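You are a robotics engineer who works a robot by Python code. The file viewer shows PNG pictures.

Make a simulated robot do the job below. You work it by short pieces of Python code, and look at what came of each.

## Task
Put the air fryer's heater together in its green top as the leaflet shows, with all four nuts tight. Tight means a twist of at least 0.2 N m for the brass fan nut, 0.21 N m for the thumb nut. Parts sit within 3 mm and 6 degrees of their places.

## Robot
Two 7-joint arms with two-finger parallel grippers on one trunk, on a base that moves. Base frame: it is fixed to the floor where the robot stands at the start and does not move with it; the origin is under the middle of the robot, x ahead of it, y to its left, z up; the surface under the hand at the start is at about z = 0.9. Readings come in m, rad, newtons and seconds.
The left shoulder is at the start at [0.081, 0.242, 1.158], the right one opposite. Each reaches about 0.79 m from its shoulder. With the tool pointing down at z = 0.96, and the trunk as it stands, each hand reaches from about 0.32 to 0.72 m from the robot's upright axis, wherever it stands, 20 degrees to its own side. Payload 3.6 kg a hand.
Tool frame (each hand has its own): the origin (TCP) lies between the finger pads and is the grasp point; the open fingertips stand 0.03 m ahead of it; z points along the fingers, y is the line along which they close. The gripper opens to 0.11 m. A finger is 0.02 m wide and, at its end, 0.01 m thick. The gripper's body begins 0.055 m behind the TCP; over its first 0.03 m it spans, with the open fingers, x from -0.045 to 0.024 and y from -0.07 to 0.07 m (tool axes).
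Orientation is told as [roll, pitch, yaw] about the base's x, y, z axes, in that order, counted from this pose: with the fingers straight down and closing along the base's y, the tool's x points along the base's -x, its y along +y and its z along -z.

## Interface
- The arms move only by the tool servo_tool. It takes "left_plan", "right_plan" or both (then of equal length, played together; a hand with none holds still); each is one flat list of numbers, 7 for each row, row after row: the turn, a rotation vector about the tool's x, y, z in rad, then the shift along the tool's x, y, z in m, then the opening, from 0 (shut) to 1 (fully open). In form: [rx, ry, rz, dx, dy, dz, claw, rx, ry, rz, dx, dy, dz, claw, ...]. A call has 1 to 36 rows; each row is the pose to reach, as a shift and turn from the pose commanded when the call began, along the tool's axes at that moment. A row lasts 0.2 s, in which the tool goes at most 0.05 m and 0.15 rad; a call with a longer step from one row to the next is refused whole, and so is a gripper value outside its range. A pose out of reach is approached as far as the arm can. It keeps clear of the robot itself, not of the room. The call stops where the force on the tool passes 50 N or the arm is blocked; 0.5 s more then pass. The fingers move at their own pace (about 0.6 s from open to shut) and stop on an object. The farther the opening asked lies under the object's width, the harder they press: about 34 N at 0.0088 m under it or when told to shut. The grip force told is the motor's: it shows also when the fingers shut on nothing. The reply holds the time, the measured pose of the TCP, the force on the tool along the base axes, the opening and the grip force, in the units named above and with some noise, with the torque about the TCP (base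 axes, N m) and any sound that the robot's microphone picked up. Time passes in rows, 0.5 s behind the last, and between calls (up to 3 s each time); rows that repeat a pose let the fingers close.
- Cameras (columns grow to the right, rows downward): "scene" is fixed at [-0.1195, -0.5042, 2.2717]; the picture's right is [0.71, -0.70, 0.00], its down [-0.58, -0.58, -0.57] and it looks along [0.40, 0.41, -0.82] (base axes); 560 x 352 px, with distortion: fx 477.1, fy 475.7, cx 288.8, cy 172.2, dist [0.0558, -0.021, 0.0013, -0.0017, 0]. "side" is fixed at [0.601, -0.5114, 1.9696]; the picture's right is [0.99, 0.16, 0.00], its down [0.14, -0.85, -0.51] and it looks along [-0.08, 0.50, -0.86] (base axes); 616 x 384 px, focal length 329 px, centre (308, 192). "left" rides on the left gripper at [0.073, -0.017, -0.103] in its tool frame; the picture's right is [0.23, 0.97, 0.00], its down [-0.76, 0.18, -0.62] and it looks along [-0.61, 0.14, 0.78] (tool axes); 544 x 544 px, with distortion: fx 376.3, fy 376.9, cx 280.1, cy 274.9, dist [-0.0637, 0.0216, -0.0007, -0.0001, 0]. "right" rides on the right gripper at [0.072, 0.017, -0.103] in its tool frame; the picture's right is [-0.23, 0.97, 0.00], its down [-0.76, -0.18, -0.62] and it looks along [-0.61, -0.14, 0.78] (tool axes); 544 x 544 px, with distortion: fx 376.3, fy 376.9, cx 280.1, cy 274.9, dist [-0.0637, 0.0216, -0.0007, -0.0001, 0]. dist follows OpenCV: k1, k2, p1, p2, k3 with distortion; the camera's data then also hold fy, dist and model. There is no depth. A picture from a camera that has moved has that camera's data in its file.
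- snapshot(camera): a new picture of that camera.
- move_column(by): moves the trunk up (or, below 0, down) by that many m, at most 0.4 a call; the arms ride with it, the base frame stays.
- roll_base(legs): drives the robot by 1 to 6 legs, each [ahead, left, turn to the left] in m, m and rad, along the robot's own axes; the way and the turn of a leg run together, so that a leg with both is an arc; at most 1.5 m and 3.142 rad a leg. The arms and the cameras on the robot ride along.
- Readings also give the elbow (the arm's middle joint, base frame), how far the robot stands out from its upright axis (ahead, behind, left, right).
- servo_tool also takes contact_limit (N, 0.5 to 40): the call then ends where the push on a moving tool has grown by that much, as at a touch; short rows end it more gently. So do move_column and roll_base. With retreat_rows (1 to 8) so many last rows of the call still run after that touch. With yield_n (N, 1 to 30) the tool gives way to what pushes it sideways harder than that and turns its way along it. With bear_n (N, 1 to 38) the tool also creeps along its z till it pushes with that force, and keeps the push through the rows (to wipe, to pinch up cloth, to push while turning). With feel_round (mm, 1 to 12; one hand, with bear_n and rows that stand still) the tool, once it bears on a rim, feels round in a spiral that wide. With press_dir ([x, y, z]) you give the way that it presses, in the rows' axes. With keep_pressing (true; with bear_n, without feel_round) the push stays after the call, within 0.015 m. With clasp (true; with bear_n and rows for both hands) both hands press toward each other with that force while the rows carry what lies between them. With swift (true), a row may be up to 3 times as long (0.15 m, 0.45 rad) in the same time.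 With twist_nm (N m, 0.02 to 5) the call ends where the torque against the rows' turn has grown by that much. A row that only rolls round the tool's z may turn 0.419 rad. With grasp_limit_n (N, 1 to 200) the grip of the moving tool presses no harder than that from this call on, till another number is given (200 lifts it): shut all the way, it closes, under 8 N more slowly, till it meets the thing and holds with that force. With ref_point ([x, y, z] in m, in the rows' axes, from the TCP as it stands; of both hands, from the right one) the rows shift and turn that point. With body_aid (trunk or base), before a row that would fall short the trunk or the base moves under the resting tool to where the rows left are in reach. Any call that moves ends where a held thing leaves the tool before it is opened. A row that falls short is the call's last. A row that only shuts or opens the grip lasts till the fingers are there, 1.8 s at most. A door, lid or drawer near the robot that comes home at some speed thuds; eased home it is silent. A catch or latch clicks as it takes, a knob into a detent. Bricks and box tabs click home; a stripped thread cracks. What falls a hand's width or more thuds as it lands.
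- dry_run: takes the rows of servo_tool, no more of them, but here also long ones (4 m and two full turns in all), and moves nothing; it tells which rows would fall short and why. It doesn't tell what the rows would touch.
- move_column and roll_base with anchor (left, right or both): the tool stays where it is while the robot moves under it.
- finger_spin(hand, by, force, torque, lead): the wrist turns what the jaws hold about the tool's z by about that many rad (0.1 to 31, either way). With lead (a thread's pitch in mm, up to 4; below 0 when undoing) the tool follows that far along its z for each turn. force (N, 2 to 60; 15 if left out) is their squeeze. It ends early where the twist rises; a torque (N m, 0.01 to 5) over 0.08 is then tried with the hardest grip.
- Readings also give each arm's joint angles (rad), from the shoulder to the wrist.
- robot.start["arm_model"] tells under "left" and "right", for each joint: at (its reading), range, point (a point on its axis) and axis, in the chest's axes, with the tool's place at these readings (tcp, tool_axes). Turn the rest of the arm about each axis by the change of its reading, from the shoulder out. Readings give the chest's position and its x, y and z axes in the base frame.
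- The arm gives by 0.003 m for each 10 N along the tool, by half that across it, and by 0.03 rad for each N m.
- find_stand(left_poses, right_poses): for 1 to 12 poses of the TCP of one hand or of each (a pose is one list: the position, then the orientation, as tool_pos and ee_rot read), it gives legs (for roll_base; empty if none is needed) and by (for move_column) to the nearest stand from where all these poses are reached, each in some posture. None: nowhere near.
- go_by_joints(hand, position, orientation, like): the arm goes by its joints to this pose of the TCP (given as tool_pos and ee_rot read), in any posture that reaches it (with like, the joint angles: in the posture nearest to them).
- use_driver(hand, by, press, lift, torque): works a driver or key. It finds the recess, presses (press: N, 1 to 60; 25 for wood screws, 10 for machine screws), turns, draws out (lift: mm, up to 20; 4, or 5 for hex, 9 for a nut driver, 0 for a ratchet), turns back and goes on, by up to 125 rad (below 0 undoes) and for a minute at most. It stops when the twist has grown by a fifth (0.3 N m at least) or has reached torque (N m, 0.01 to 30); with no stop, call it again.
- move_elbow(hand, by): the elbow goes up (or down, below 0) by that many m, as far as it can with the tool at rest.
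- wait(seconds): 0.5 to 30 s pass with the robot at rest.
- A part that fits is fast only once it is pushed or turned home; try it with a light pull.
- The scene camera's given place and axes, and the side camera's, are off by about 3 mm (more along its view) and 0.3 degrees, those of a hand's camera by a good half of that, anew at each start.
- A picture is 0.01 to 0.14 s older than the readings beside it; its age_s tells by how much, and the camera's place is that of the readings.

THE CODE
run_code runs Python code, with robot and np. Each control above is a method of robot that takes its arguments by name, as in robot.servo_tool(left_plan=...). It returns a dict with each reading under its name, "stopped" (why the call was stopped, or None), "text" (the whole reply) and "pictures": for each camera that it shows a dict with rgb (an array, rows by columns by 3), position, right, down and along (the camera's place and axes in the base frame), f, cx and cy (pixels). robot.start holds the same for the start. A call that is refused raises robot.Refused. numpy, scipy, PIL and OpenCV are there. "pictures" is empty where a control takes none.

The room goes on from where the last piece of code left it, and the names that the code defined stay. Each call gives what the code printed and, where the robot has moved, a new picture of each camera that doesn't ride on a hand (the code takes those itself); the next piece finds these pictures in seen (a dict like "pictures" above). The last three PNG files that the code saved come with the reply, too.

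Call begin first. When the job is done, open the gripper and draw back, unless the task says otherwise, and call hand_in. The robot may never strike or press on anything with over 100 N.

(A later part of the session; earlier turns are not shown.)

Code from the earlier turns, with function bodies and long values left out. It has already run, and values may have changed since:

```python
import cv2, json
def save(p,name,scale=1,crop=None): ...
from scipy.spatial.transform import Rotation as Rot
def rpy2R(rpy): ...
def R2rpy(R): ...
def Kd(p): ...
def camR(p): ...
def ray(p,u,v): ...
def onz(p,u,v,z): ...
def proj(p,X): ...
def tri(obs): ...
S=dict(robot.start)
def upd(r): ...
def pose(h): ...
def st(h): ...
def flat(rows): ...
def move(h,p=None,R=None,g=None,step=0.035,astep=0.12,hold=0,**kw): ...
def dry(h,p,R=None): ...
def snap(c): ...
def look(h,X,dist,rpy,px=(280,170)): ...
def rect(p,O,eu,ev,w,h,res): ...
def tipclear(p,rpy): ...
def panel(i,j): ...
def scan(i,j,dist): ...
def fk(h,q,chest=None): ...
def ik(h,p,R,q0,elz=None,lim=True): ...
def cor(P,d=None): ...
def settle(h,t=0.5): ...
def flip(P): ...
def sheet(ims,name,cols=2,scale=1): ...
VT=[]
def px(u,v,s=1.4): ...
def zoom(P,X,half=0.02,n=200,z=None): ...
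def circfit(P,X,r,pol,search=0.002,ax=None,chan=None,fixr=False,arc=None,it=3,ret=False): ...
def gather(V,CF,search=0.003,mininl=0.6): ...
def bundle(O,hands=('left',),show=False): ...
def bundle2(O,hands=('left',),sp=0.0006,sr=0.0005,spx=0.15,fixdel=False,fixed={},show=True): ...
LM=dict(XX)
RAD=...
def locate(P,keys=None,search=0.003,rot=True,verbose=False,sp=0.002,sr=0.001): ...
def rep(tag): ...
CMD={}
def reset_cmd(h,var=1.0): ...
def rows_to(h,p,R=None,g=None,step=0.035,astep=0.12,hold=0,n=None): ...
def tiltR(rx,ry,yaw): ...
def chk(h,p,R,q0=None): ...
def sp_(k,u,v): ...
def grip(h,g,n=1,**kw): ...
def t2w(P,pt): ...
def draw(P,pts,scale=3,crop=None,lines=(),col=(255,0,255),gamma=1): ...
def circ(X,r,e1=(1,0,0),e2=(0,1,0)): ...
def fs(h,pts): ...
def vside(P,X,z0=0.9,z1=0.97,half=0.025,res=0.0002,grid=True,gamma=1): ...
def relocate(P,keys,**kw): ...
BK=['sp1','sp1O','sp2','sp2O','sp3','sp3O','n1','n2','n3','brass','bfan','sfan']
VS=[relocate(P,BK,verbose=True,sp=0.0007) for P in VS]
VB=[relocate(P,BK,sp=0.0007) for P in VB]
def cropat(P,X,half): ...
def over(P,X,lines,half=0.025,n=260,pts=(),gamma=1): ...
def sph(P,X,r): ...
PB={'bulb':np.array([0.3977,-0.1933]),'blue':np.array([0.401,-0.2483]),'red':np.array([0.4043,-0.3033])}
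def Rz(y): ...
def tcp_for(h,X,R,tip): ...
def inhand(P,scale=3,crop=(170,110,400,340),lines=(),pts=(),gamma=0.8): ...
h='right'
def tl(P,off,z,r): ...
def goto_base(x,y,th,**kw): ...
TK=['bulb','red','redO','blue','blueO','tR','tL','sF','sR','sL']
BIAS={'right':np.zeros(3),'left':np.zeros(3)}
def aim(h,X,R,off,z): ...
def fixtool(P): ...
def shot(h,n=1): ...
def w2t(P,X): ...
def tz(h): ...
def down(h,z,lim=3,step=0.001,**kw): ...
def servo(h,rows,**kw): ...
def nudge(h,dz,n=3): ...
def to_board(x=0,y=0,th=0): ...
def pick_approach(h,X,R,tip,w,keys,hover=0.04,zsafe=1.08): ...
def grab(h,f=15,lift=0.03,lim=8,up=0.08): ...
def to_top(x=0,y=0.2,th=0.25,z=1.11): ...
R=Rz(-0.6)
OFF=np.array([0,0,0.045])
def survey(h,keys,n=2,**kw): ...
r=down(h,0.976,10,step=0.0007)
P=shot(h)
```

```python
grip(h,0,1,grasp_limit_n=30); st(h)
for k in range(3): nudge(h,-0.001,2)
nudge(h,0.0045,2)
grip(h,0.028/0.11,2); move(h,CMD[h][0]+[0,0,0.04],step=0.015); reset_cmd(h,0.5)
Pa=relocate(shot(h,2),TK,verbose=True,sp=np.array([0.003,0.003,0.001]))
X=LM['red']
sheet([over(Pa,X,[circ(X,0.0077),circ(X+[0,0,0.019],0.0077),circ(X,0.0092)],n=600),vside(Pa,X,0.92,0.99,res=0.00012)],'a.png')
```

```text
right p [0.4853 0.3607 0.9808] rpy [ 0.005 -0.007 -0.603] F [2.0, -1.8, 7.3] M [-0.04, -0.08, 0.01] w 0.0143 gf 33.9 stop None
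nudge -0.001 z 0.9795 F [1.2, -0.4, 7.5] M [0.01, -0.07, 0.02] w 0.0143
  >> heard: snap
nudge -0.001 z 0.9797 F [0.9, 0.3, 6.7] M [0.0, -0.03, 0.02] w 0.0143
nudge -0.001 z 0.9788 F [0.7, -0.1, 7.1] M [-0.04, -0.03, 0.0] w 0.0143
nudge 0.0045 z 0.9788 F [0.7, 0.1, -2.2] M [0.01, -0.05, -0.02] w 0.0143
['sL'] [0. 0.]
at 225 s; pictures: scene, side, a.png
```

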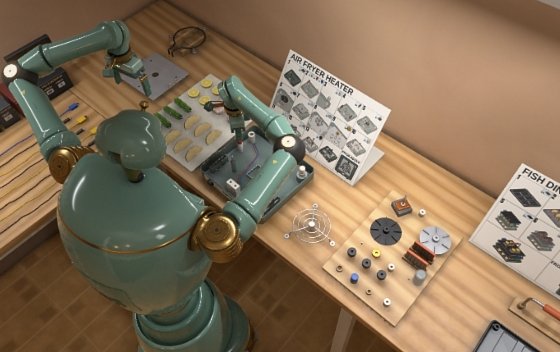

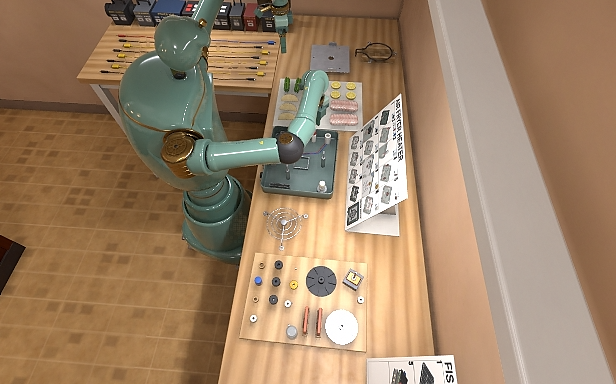

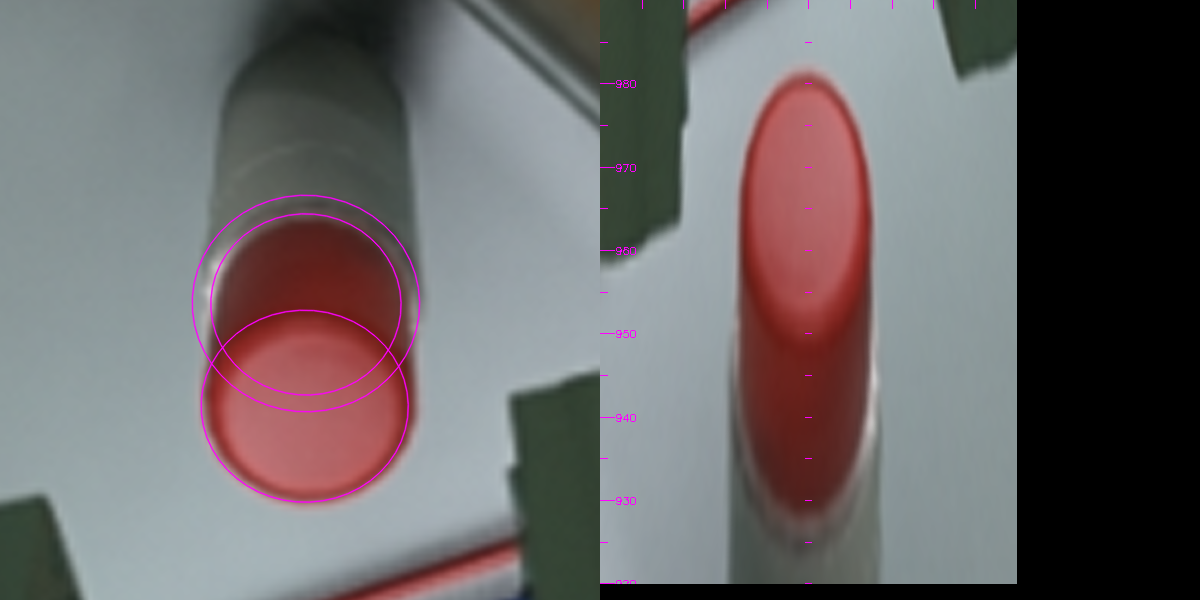

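```python
def leave_top(z=1.11): 
    move('right',[*CMD['right'][0][:2],z]); move('right',[0.47,0.13,z],Rz(-1.2))
leave_top(); to_board()
R=Rz(-1.5)
Ps=pick_approach(h,PB['blue'],R,0.925,0.038,BK)
Pg,Ph=grab(h,30)
to_top(0.02,0.22,0.35)
R=Rz(-0.6); OFF=np.array([0,0,0.045])
print(dry(h,aim(h,LM['blue'],R,OFF,1.08),R))
move(h,aim(h,LM['blue'],R,OFF,1.08),R); move(h,aim(h,LM['blue'],R,OFF,1.03),R); st(h)
TK=['blue','blueO','tR','tL','sF','sR','sL']
Ps=survey(h,TK,2,verbose=True,search=0.005)
P=Ps[-1]
sheet([inhand(Pg,lines=[tl(Pg,(0,0),0.016,0.0107),tl(Pg,(0,0),0.033,0.0107)]),inhand(P,lines=[tl(P,(0,0),0.016,0.0107),tl(P,(0,0),0.033,0.0107),circ(LM['blue'],0.0072)])],'a.png')
```

```text
base [0.0007, 0.0009, 0.003] None []
['sp2', 'sp2O', 'n2', 'n3', 'brass'] [-0.09 -0.05 -0.14 -0.08  0.02  0.12 -0.03  0.08  0.22 -0.08]
['sp2', 'sp2O', 'n2', 'n3', 'brass'] [-0.11 -0.03 -0.01 -0.09  0.08  0.09 -0.17  0.08  0.18 -0.05]
true-cmd [[1.52, -0.43, 1.14], [1.38, -0.65, 1.13]]
right p [ 0.3994 -0.2482  0.9527] rpy [ 0.001  0.002 -1.498] F [-0.2, 0.2, 0.6] M [0.01, -0.03, -0.05] w 0.0386 gf 0.0 stop None
right p [ 0.4002 -0.2488  0.9533] rpy [ 0.001  0.001 -1.498] F [-0.3, -0.2, 0.4] M [-0.05, -0.01, 0.03] w 0.0206 gf 27.6 stop None
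right p [ 0.4004 -0.2471  0.9849] rpy [ 0.001  0.001 -1.498] F [-0.3, -0.7, -0.4] M [0.01, 0.01, 0.03] w 0.0206 gf 27.5 stop None
base [0.0212, 0.2184, 0.343] None []
every row is in reach
right p [0.5408 0.364  1.0299] rpy [-0.003 -0.001 -0.602] F [0.1, -0.2, -0.1] M [-0.01, -0.01, 0.03] w 0.0206 gf 27.5 stop None
['blue', 'blueO', 'sF'] [-0.07 -0.08 -0.    0.07  0.08 -0.01]
['blue', 'blueO', 'sF'] [-0.04 -0.03 -0.    0.01  0.06  0.01]
true-cmd [[-1.43, -0.41, -0.45], [-1.3, -0.16, -0.04]]
at 248 s; pictures: scene, side, a.png
```

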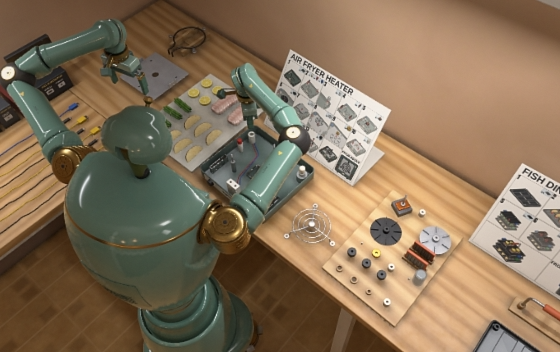

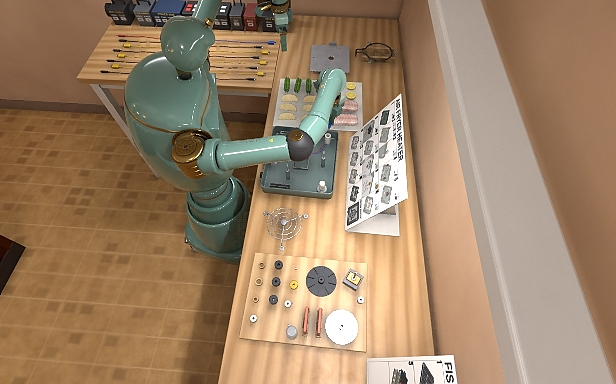

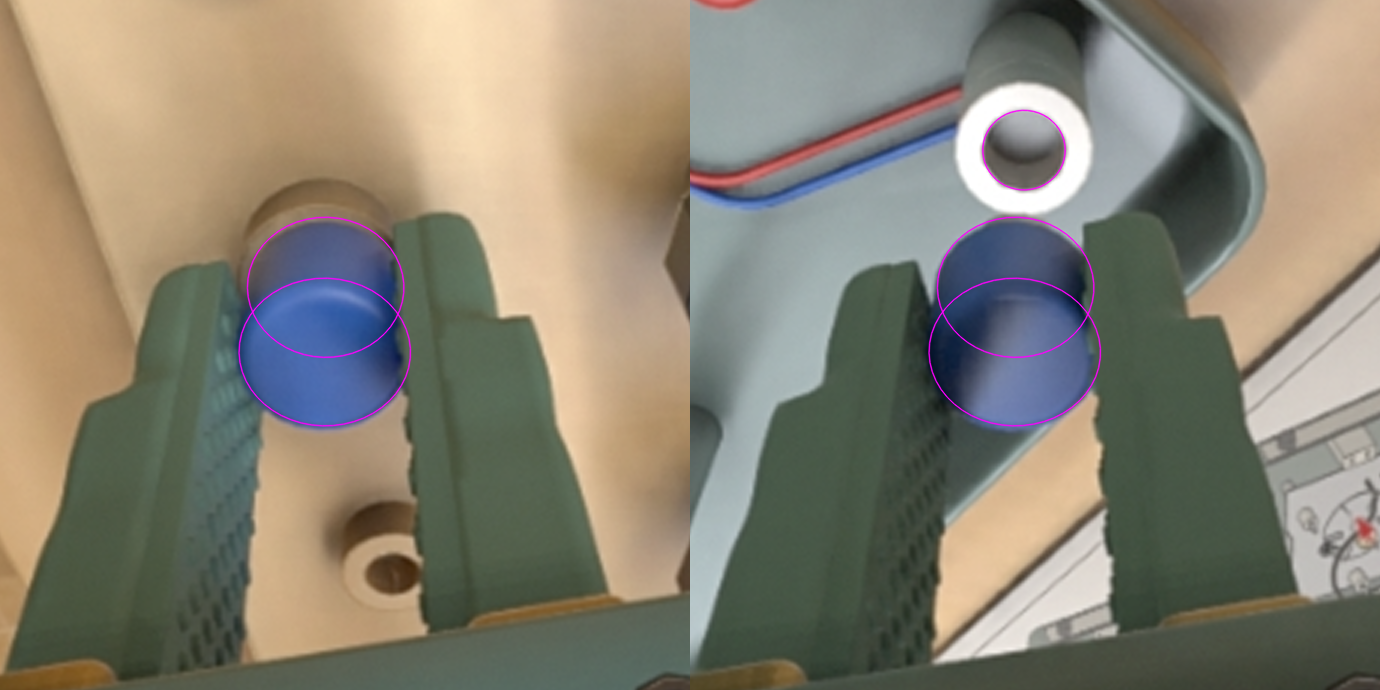

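```python
OFF=np.array([-0.0003,0,0.045])
move(h,aim(h,LM['blue'],R,OFF,1.002),R,step=0.01)
r=down(h,0.976,4)
if tz(h)<0.989:
    r=down(h,0.974,14,step=0.0007)
P=shot(h); save(inhand(P,3),'a.png')
```

```text
STOPPED: stopped in row 27 (right hand): the force on the tool changed by as much as was asked; the commanded pose now lies on the row's line, as far along as the tool got
  >> heard: snap
z true 0.9807 F [-1.0, -0.9, -1.0] M [-0.07, 0.06, 0.01] w 0.0206
STOPPED: stopped in row 10 (right hand): the force on the tool changed by as much as was asked; the commanded pose now lies on the row's line, as far along as the tool got
z true 0.9807 F [-0.9, -1.4, 1.5] M [-0.05, -0.01, -0.03] w 0.0206
at 257 s; pictures: scene, side, a.png
```

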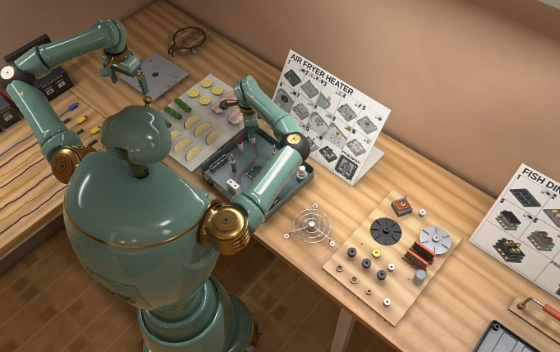

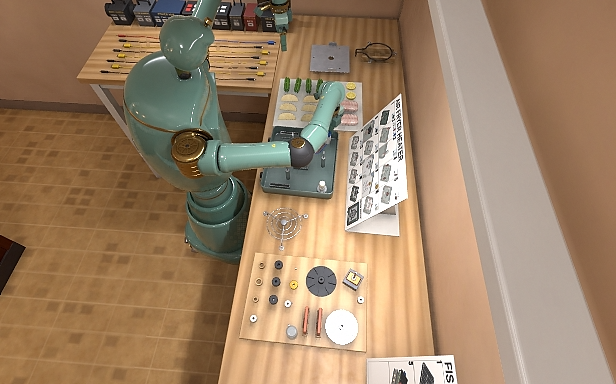

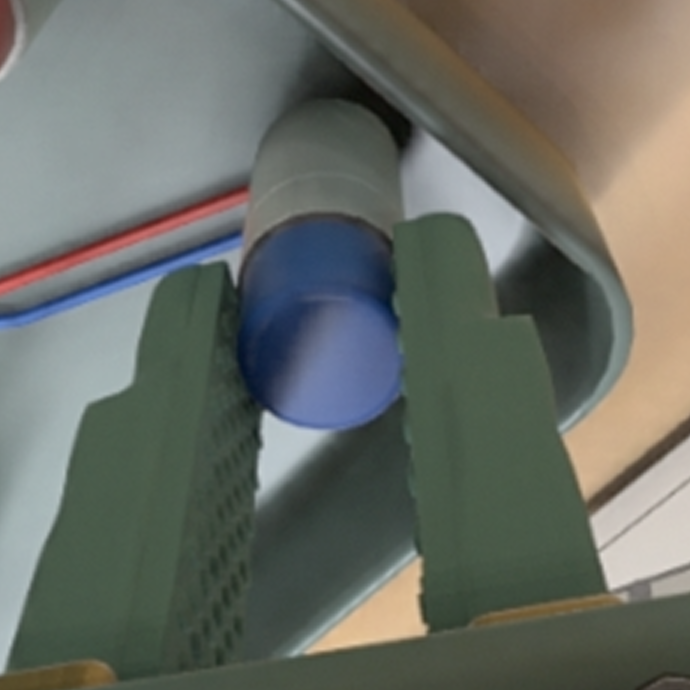

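```python
grip(h,0.034/0.11,2); move(h,CMD[h][0]+[0,0,0.04],step=0.015); reset_cmd(h,0.5)
leave_top()
GL=np.array([0.5345,-0.382])
Vs=[VS[0],VB[0],VB[2],VB[3],VB[4],VB[5],VB[6],VB[7]]
sheet([over(P,[*GL,0.936],[circ([*GL,0.958],0.016),circ([*GL,0.911],0.016),circ([*GL,0.963],0.011)],half=0.04,n=340) for P in Vs],'a.png',4)
FX=np.array([0.595,-0.34,0.94])
sheet([over(P,FX,[],half=0.06,n=480) for P in [VB[2],VB[3],VB[4],VB[9],VB[5],VB[0]]],'b.png',3)
```

```text
at 262 s; pictures: scene, side, a.png, b.png
```

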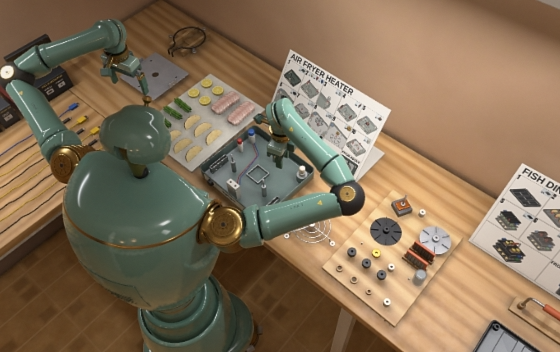

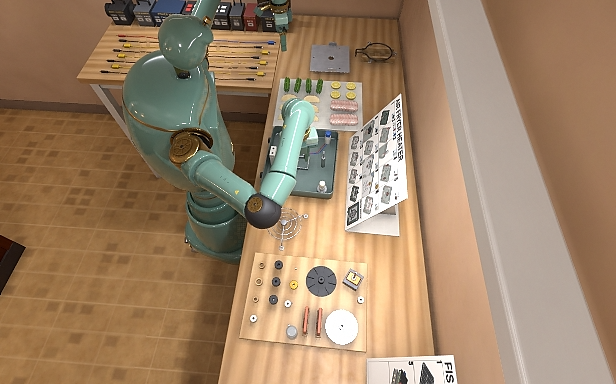

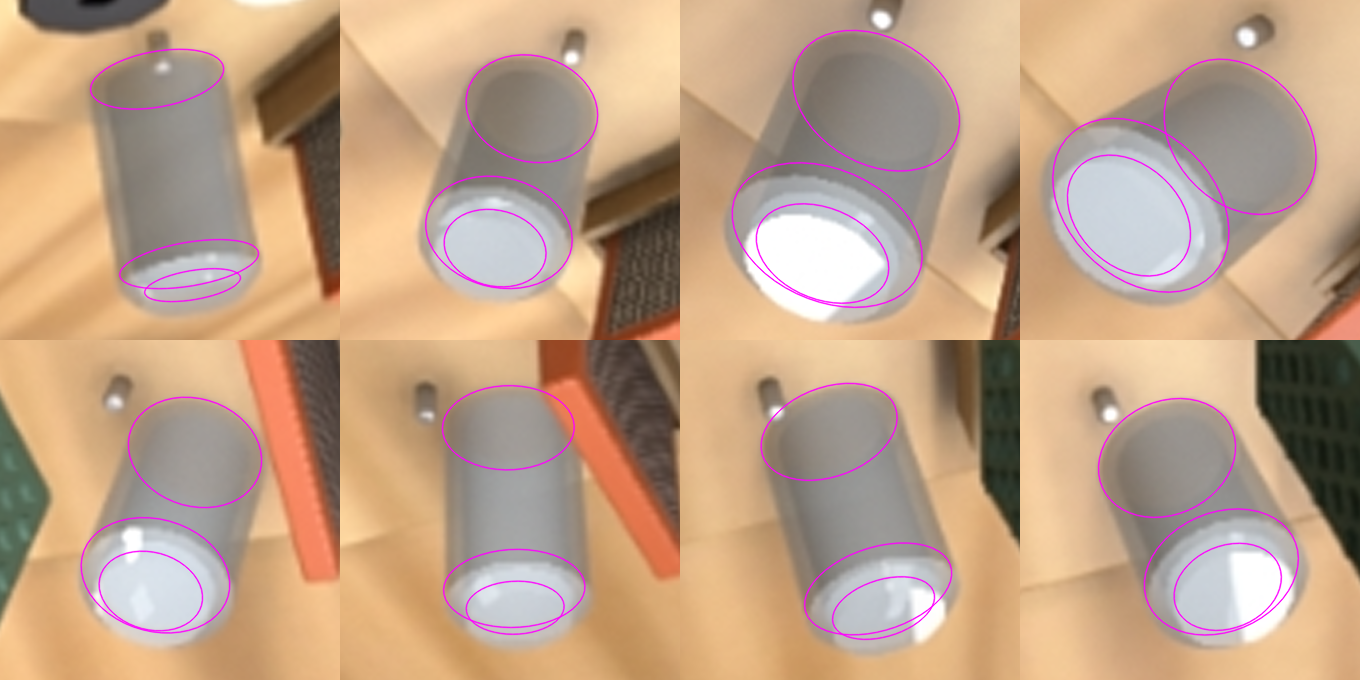

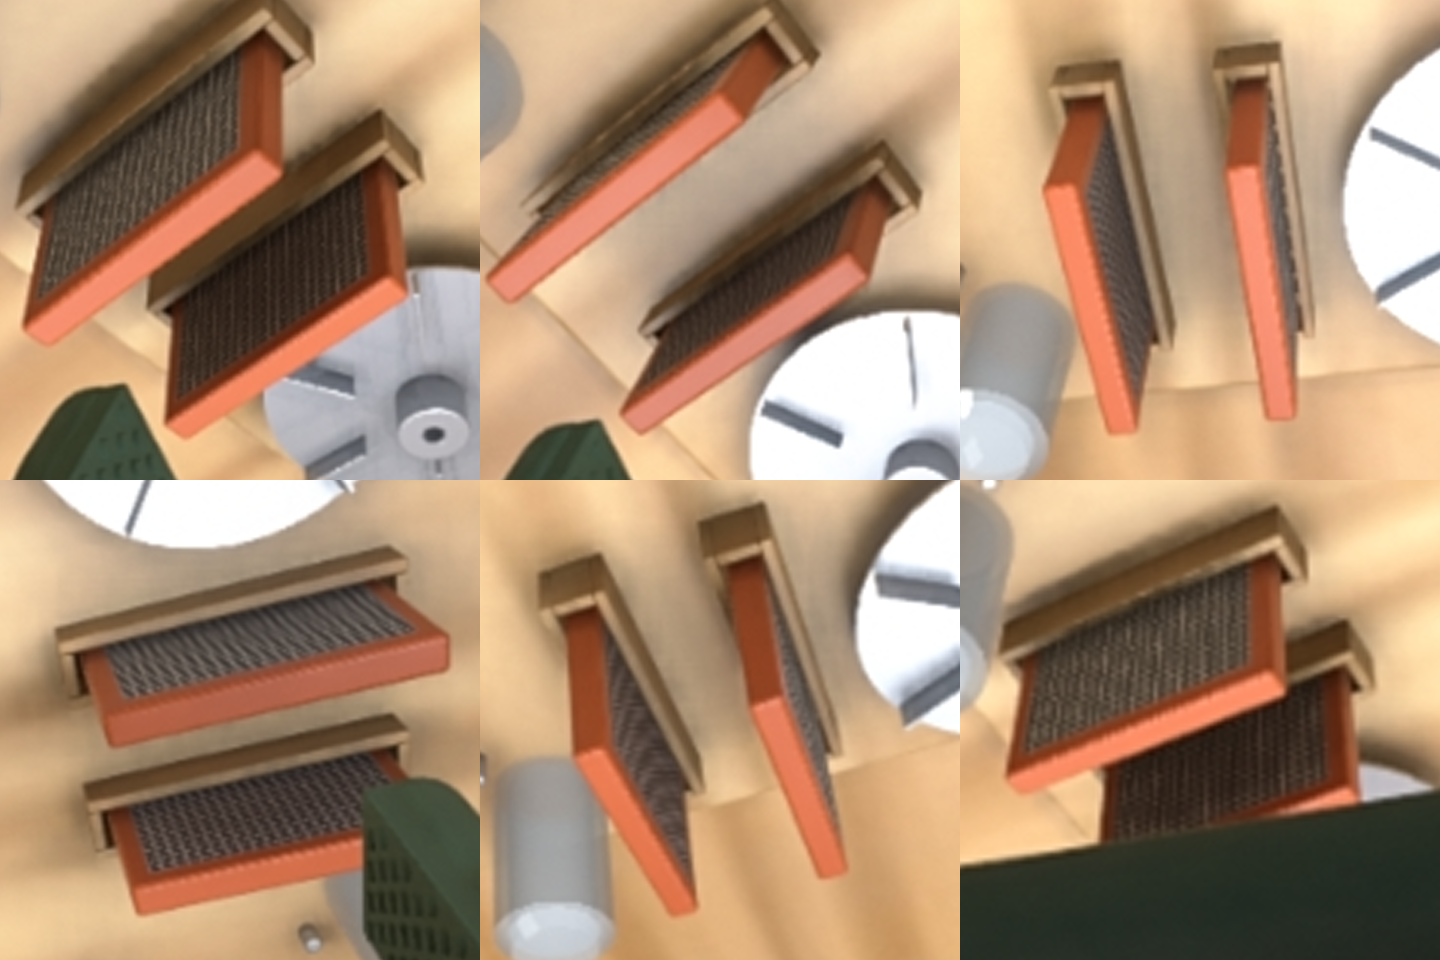

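```python
TK0=['bulb','red','redO','blue','blueO','tR','tL','sF','sR','sL']
VT=[relocate(P,TK0,sp=0.0008) for P in VT]
ob=[]
for P in VT:
    c=circfit(P,[*LM['bulb'][:2],0.935],0.018,-1,0.002)
    if c and c['inl']>0.55: ob.append((P,*c['uv'])); print(round(c['r']*1000,2),c['inl'],end='; ')
X,e=tri(ob); print(X,e); LM['bulbB']=X; RAD['bulbB']=(0.018,-1)
def topview(P,X,hx,hy,res=0.0002,yaw=0,ticks=0.005,gamma=1):
    """plan view at X's height: up = heading yaw"""
    a=np.array([np.cos(yaw),np.sin(yaw),0]); b=np.array([-np.sin(yaw),np.cos(yaw),0])
    im=np.ascontiguousarray(rect(cor(P),np.array(X,float)+a*hx+b*hy,-b,-a,2*hy-1e-9,2*hx-1e-9,res))
    if gamma!=1: im=(255*(im/255.)**gamma).astype(np.uint8)
    cu,cv=int(round(hy/res)),int(round(hx/res))
    if ticks:
        for t in np.arange(-0.2,0.2,ticks):
            k=int(round(t/res)); L=5 if abs(t*100-round(t*100))<1e-3 else 2
            cv2.line(im,(cu+k,cv-L),(cu+k,cv+L),(255,0,255),1); cv2.line(im,(cu-L,cv+k),(cu+L,cv+k),(255,0,255),1)
    return im
sheet([topview(VB[i],[0.59,-0.34,0.959],0.03,0.045,0.0002,0.059) for i in(0,2,3,4,5,9,10,11)],'a.png',3)
TC=(LM['sF']+LM['sR']+LM['sL'])/3; TY=np.mean([np.arctan2(*(LM[k]-TC)[1::-1])-a for k,a in(('sF',0),('sL',2*np.pi/3),('sR',-2*np.pi/3))]); print(TC,TY)
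def T2W(a,b,z): return np.array([TC[0]+a*np.cos(TY)-b*np.sin(TY),TC[1]+a*np.sin(TY)+b*np.cos(TY),z])
def W2T(X): d=np.array(X)-TC; return np.array([d[0]*np.cos(TY)+d[1]*np.sin(TY),-d[0]*np.sin(TY)+d[1]*np.cos(TY),X[2]])
for k in TK0: print(k,W2T(LM[k]))
sheet([topview(VT[i],T2W(-0.064,-0.126,0.925),0.045,0.016,0.00016,TY) for i in(2,3,4,5,6,7,8)],'b.png',7)
sheet([topview(VT[i],T2W(-0.064,0.126,0.925),0.045,0.016,0.00016,TY) for i in(0,1,6,10,11,12,13)],'c.png',7)
```

```text
18.52 0.9583333333333334; 18.7 0.9305555555555556; 18.77 0.8055555555555556; 18.69 0.8194444444444444; 18.69 0.8333333333333334; 18.66 0.9861111111111112; 18.62 1.0; 18.64 0.9861111111111112; 18.9 0.6388888888888888; 18.99 0.75; 18.68 0.6388888888888888; 18.9 0.7083333333333334; [0.5513 0.119  0.9349] [0.19, 0.06, 0.1, 0.13, 0.06, 0.09, 0.08, 0.09, 0.05, 0.09, 0.11, 0.15]
[0.4543 0.2374 0.9607] 0.040895789013265176
bulb [ 0.092  -0.1222  0.9472]
red [0.035  0.1222 0.9472]
redO [0.035  0.1221 0.9472]
blue [0.0921 0.1222 0.9471]
blueO [0.0921 0.1221 0.9471]
tR [-0.1093 -0.011   0.9731]
tL [-0.1093  0.011   0.973 ]
sF [ 0.0851 -0.      0.9606]
sR [-0.0425 -0.0737  0.9606]
sL [-0.0426  0.0738  0.9607]
at 262 s; pictures: a.png, b.png, c.png
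```

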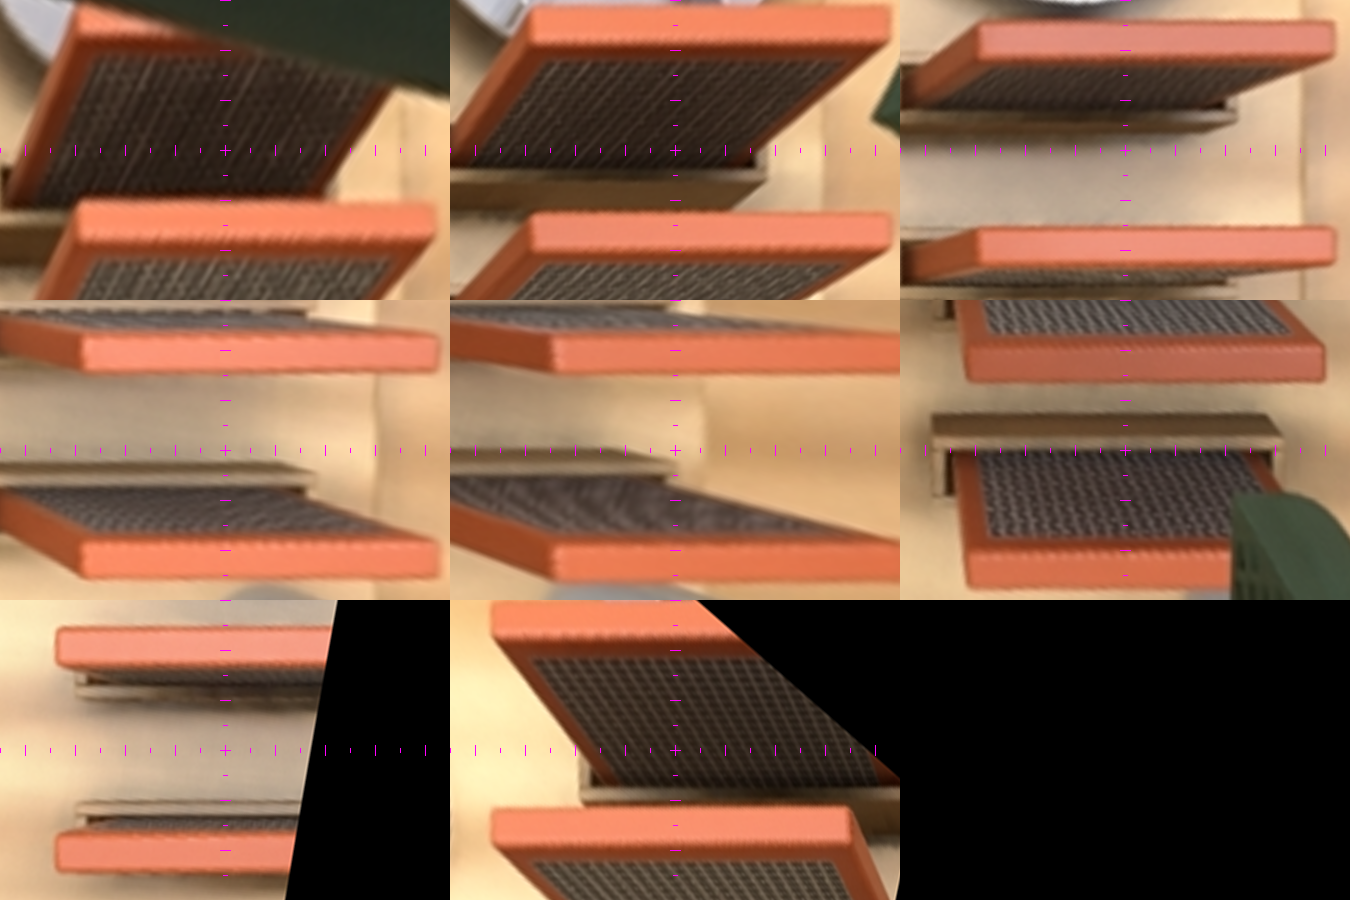

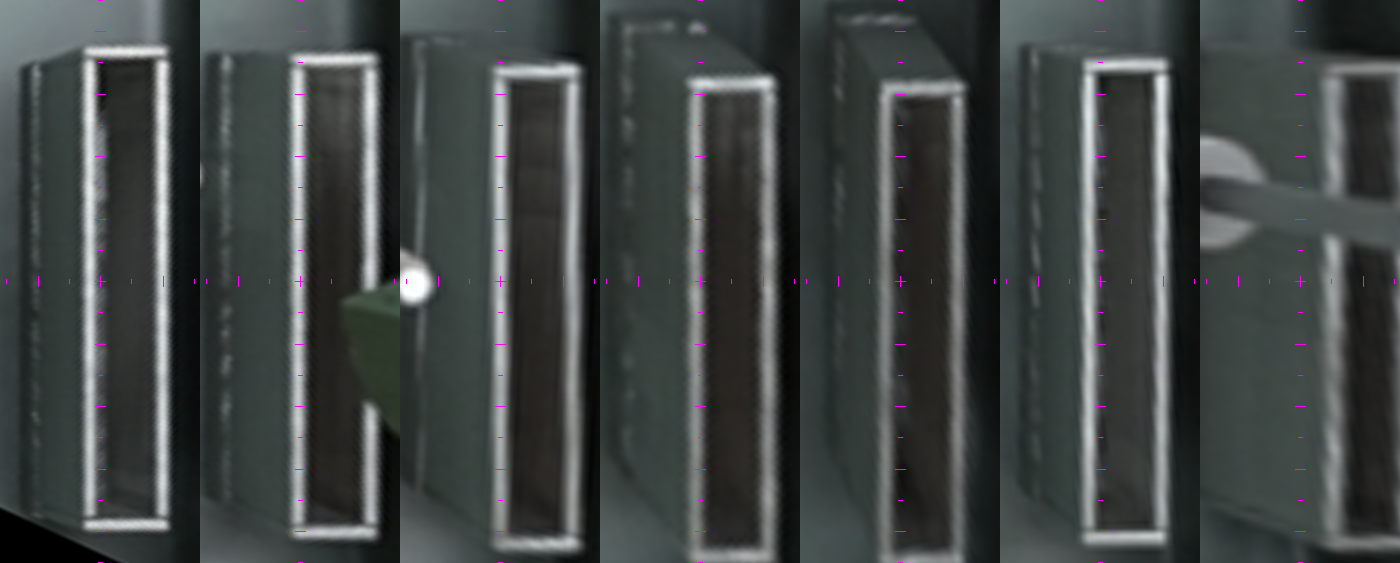

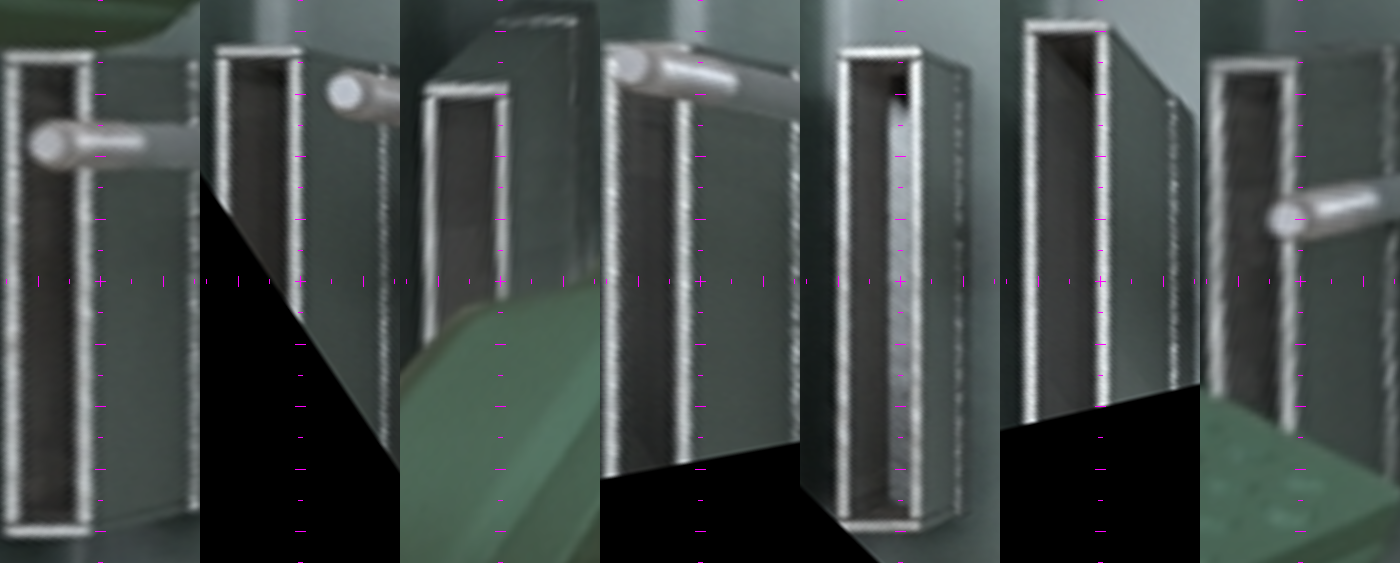

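```python
def tv2px(P,X,hx,hy,res,yaw,u,v):
    a=np.array([np.cos(yaw),np.sin(yaw),0]); b=np.array([-np.sin(yaw),np.cos(yaw),0])
    return (cor(P),*proj(cor(P),np.array(X,float)+a*(hx-v*res)+b*(hy-u*res))[0])
def tvtri(V,args,pts): return tri([tv2px(V[i],*args,u,v) for i,u,v in pts])
aR=(T2W(-0.064,-0.126,0.925),0.045,0.016,0.00016,TY); aL=(T2W(-0.064,0.126,0.925),0.045,0.016,0.00016,TY); aF=([0.59,-0.34,0.959],0.03,0.045,0.0002,0.059)
for n,a,pts in(('Rfar',aR,[(2,126,51),(3,135,60),(4,137,71),(5,132,83),(6,123,88),(7,127,65)]),('Rnear',aR,[(2,126,525),(3,135,533),(4,138,544),(5,133,555),(7,125,538)]),('Lfar',aL,[(0,50,57),(1,59,51),(6,67,91),(11,81,51),(12,68,26),(13,54,65)]),('Lnear',aL,[(0,48,531),(11,79,525)])):
    X,e=tvtri(VT,a,pts); print(n,W2T(X),e)
FF={}
for n,pts in(('2L',[(2,81,24),(3,79,39),(4,83,52),(5,102,53),(9,68,63),(10,57,47)]),('2R',[(2,440,24),(3,434,39),(4,438,52),(9,424,63)]),('1L',[(0,78,220),(2,81,231),(3,79,245),(4,82,258),(9,68,269),(10,57,252),(11,42,226)]),('1R',[(0,435,222),(2,441,232),(3,435,246),(4,438,258),(11,401,227)])):
    FF[n],e=tvtri(VB,aF,pts); print(n,FF[n],e)
RAD['bulbB']=(0.01865,-1)
to_board()
R=Rz(-3.08)
Ps=pick_approach(h,GL,R,0.94,0.05,BK,hover=0.035,zsafe=1.09)
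P=shot(h); sheet([inhand(Ps[-1]),inhand(P,lines=[tl(P,(0,0),0.008,0.0162),tl(P,(0,0),0.059,0.0162)])],'a.png')
```

```text
Rfar [-0.0285 -0.1265  0.9346] [0.18, 0.09, 0.14, 0.1, 0.06, 0.16]
Rnear [-0.1019 -0.1265  0.9345] [0.07, 0.08, 0.09, 0.15, 0.15]
Lfar [-0.0286  0.126   0.935 ] [0.11, 0.07, 0.18, 0.23, 0.09, 0.1]
Lnear [-0.102   0.1265  0.9346] [0.12, 0.12]
2L [ 0.6083 -0.3069  0.9661] [0.13, 0.17, 0.13, 0.29, 0.29, 0.27]
2R [ 0.6124 -0.3759  0.9662] [0.03, 0.08, 0.21, 0.25]
1L [ 0.5684 -0.3092  0.9663] [0.07, 0.12, 0.15, 0.24, 0.24, 0.14, 0.08]
1R [ 0.5724 -0.3784  0.9661] [0.13, 0.14, 0.09, 0.24, 0.15]
base [-0.0025, -0.0005, -0.0] None []
['sp2', 'sp2O', 'n1', 'n2', 'brass'] [-0.07  0.01  0.02  0.06 -0.07  0.03  0.01  0.05  0.1  -0.14]
['sp2', 'sp2O', 'n1', 'n2', 'brass'] [-0.06  0.08 -0.03  0.04 -0.1  -0.03  0.11  0.12  0.09 -0.25]
true-cmd [[2.21, -1.04, 0.16], [2.37, -0.83, 0.12]]
right p [ 0.5322 -0.3813  0.9704] rpy [-0.008 -0.001 -3.085] F [0.0, 0.2, -0.6] M [-0.03, 0.01, 0.03] w 0.0501 gf 0.1 stop None
at 272 s; pictures: scene, side, a.png
```

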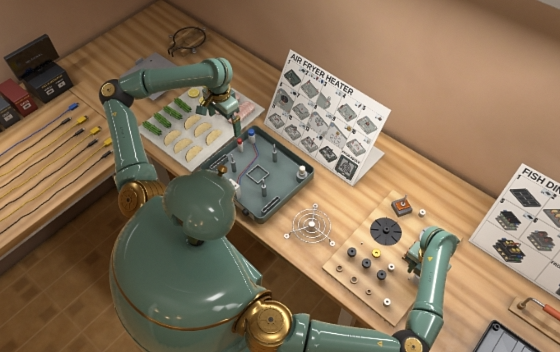

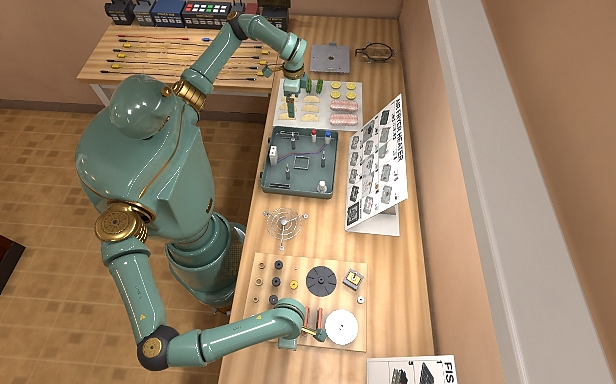

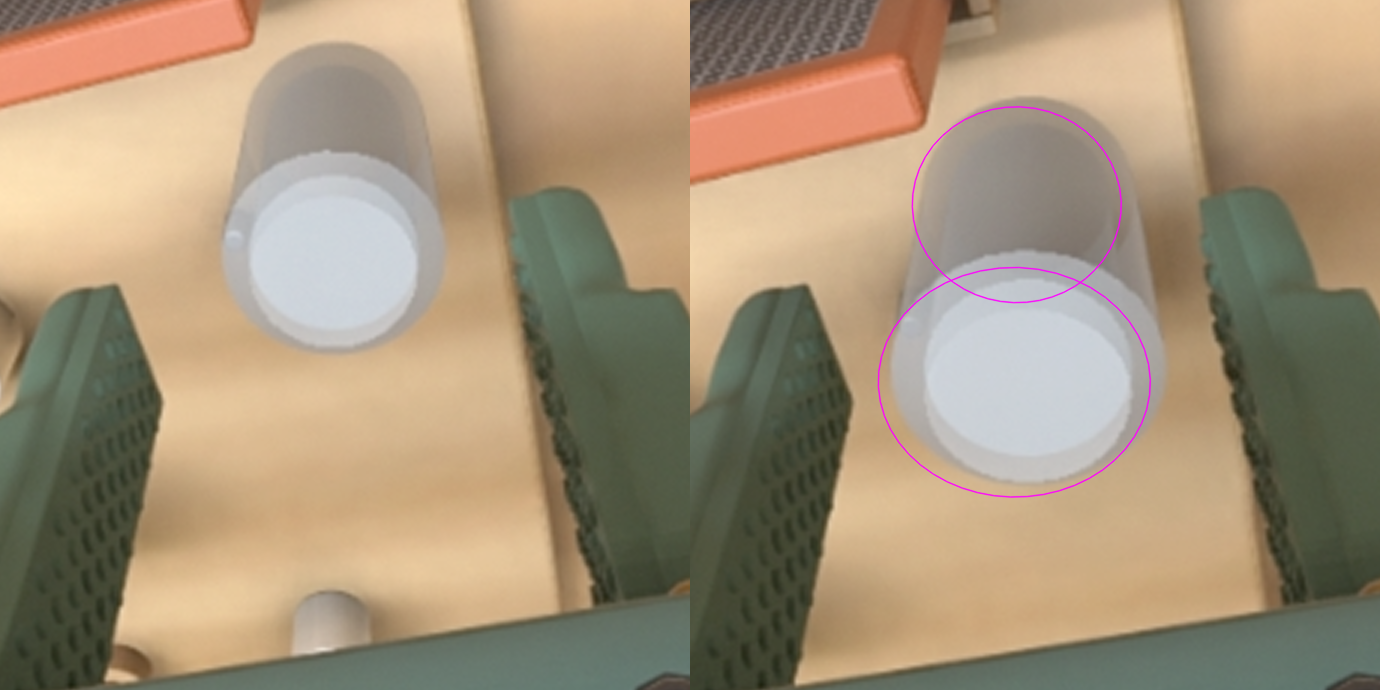

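```python
def level(h,R,n=2,tol=0.0025):
    for k in range(n):
        Rm=pose(h)[1]; e=Rot.from_matrix(Rm.T@R).as_rotvec()
        if np.linalg.norm(e)<tol: break
        CMD[h][1]=Rm; move(h,None,R,hold=1)
    CMD[h][1]=R.copy(); print('rpy',S[h+'_ee_rot'])
def intool(P,off,z,r,pol=0,search=0.003,**kw):
    c=circfit(P,t2w(P,[off[0],off[1],z]),r,pol,search,ax=(P['tool'][1][:,0],P['tool'][1][:,1]),**kw)
    if c is None: return None
    c['t']=w2t(P,c['X']); return c
level(h,R)
P=shot(h,2)
c=intool(P,(0.0015,0.0015),0.008,0.0162); print(c)
c2=intool(P,(0.0015,0.0015),0.059,0.0162,arc=[(-100,100)],fixr=True); print(c2)
save(inhand(P,lines=[tl(P,c['t'],0.008,c['r']),tl(P,c2['t'],0.059,0.0162)]),'a.png')
Q=relocate(P,BK,verbose=True); print(Q['tool'][0], CMD[h][0]+BIAS[h])
```

```text
rpy [0.006, -0.002, -3.082]
{'X': array([ 0.5377, -0.384 ,  0.9623]), 'r': 0.015821790379637594, 'inl': 0.5555555555555556, 'uv': array([281.3245, 231.8329]), 't': array([0.0029, 0.002 , 0.008 ])}
{'X': array([ 0.5366, -0.3838,  0.9113]), 'r': 0.0162, 'inl': 0.78, 'uv': array([280.533 , 174.8719]), 't': array([0.002 , 0.0015, 0.059 ])}
['sp2', 'sp2O', 'brass'] [-0.05  0.15  0.05  0.09  0.01 -0.34]
[ 0.5338 -0.3815  0.9713] [ 0.5345 -0.382   0.97  ]
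at 273 s; pictures: scene, side, a.png
```

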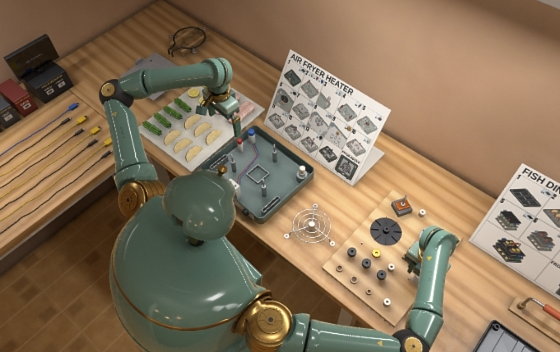

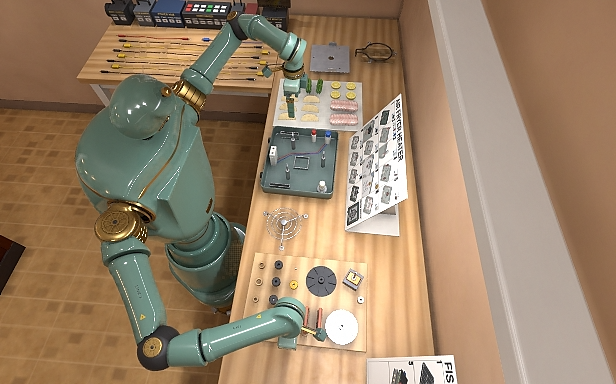

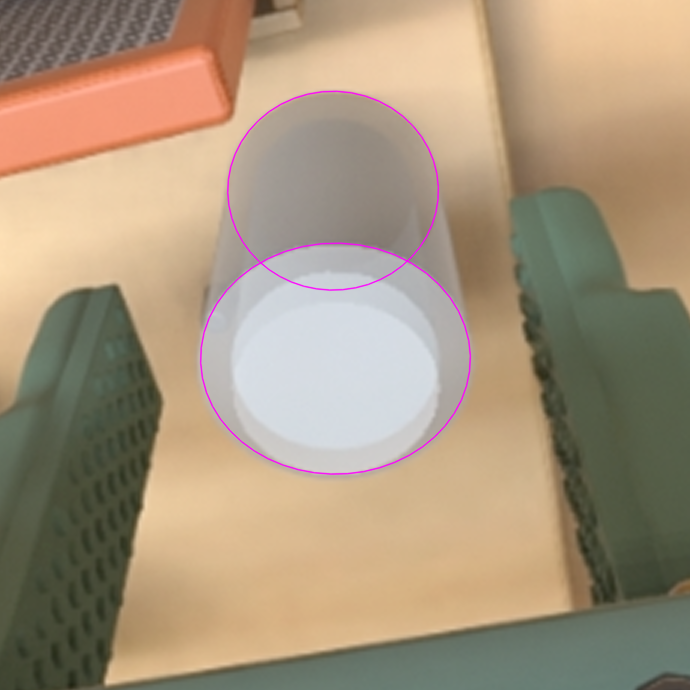

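```python
def shift_tool(h,d,**kw): return move(h,CMD[h][0]+CMD[h][1]@np.array(d,float),**kw)
shift_tool(h,[0.0018,0.0015,0])
Pg,Ph=grab(h,15,lift=0.03,up=0.09)
c=intool(Pg,(0,0),0.060,0.0162,arc=[(-70,70)],fixr=True); print(c); c=intool(Ph,(0,0),0.060,0.0162,arc=[(-70,70)],fixr=True); print(c)
move(h,[0.47,-0.25,1.13],Rz(-1.5))
to_top(0,0.2,0.25,z=1.13)
R=Rz(-1.25); OFF=np.array([0,0,0.06])
move(h,aim(h,LM['bulb'],R,OFF,1.12),R); move(h,aim(h,LM['bulb'],R,OFF,1.085),R); st(h)
TK=['bulbB','tR','tL','sF','sR','sL']
Ps=survey(h,TK,2,verbose=True,search=0.005)
P=Ps[-1]
sheet([inhand(Pg,lines=[tl(Pg,(0,0),0.009,0.0162),tl(Pg,(0,0),0.06,0.0162)]),inhand(P,crop=(170,50,400,280),lines=[tl(P,(0,0),0.009,0.0162),tl(P,(0,0),0.06,0.0162),circ(LM['bulbB'],0.0186)])],'a.png')
```

```text
right p [ 0.5338 -0.3828  0.97  ] rpy [ 0.006 -0.004 -3.087] F [0.6, -0.2, 0.8] M [-0.03, -0.05, -0.04] w 0.0321 gf 12.3 stop None
right p [ 0.5344 -0.3829  1.0009] rpy [ 0.006 -0.004 -3.087] F [0.4, 0.1, 0.0] M [0.02, -0.02, 0.01] w 0.0318 gf 12.3 stop None
{'X': array([ 0.5359, -0.384 ,  0.9102]), 'r': 0.0162, 'inl': 0.9714285714285714, 'uv': array([278.6927, 179.3783]), 't': array([-0.0004,  0.    ,  0.06  ])}
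{'X': array([ 0.5361, -0.3836,  1.0315]), 'r': 0.0162, 'inl': 0.9714285714285714, 'uv': array([278.6795, 179.4414]), 't': array([-0.0004,  0.    ,  0.06  ])}
base [0.0008, 0.1998, 0.25] None []
right p [0.5533 0.1178 1.0854] rpy [-0.003 -0.002 -1.253] F [0.0, -0.2, -0.7] M [0.03, -0.01, -0.02] w 0.0318 gf 13.0 stop None
['bulbB', 'sR'] [-0.08 -0.06  0.06  0.02]
['bulbB', 'sR'] [-0.09 -0.02  0.07 -0.01]
true-cmd [[-0.2, 0.03, -0.79], [-0.99, 0.76, -1.24]]
at 288 s; pictures: scene, side, a.png
```

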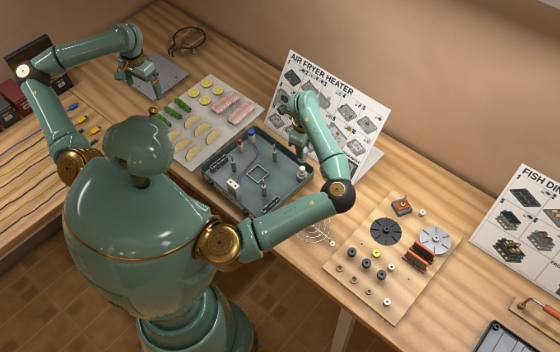

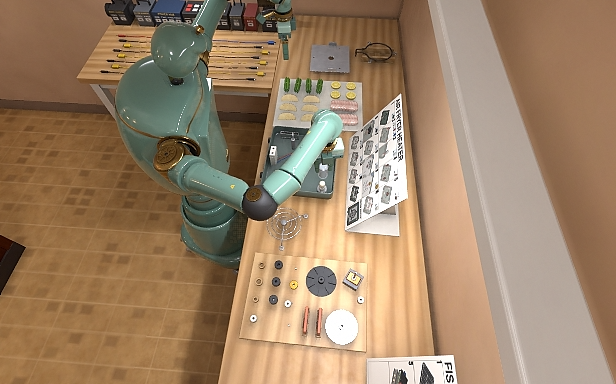

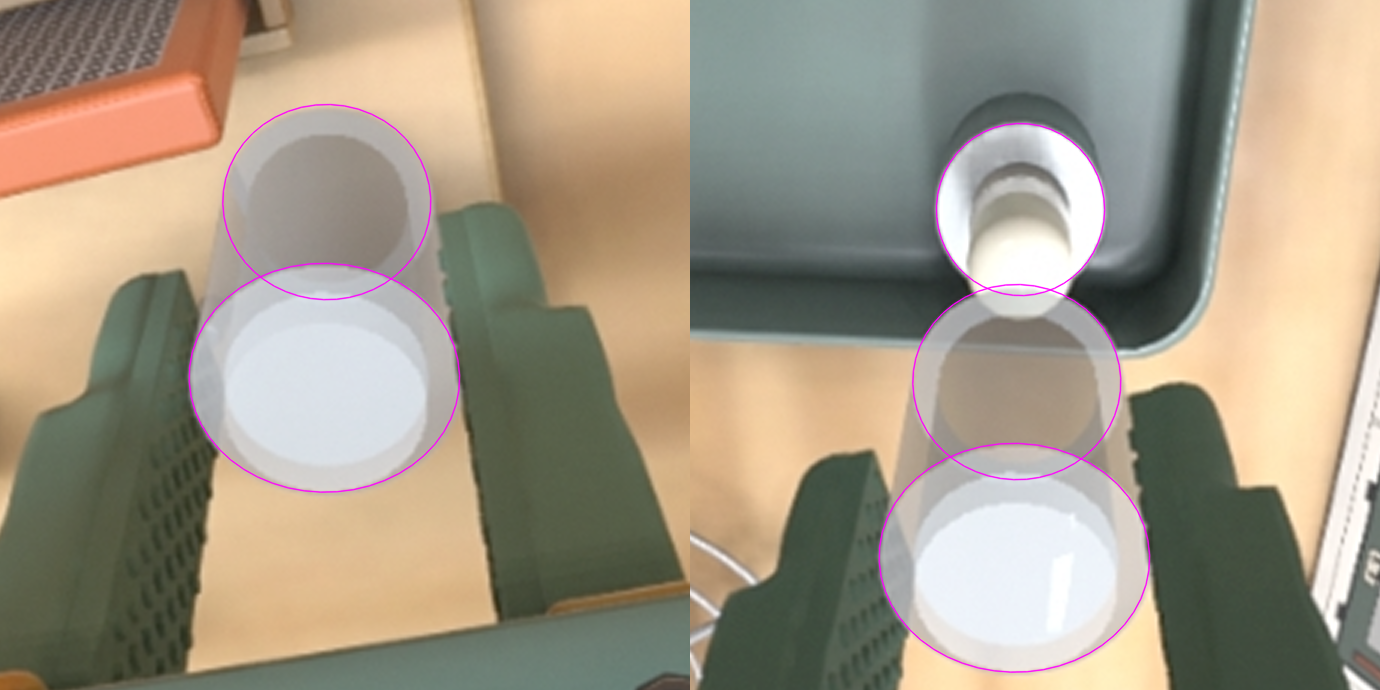

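```python
OFF=np.array([-0.0002,0,0.06])
move(h,aim(h,LM['bulb'],R,OFF,1.06),R,step=0.01)
Ps=survey(h,TK,2,verbose=True)
move(h,aim(h,LM['bulb'],R,OFF,1.045),R,step=0.01)
r=down(h,1.01,3,step=0.0015)
if not r['stopped']: r=down(h,0.99,3)
P=shot(h); save(inhand(P,3),'a.png')
```

```text
['bulbB'] [-0.  0.]
['bulbB'] [-0. -0.]
true-cmd [[-1.43, 0.39, -0.93], [-0.7, 0.63, -0.99]]
z true 1.0105 F [0.9, 0.5, -0.4] M [-0.01, 0.0, 0.0] w 0.0318
STOPPED: stopped in row 18 (right hand): the force on the tool changed by as much as was asked; the commanded pose now lies on the row's line, as far along as the tool got
  >> heard: snap
z true 0.9972 F [0.4, 1.9, -1.0] M [0.02, -0.01, 0.01] w 0.0318
at 300 s; pictures: scene, side, a.png
```

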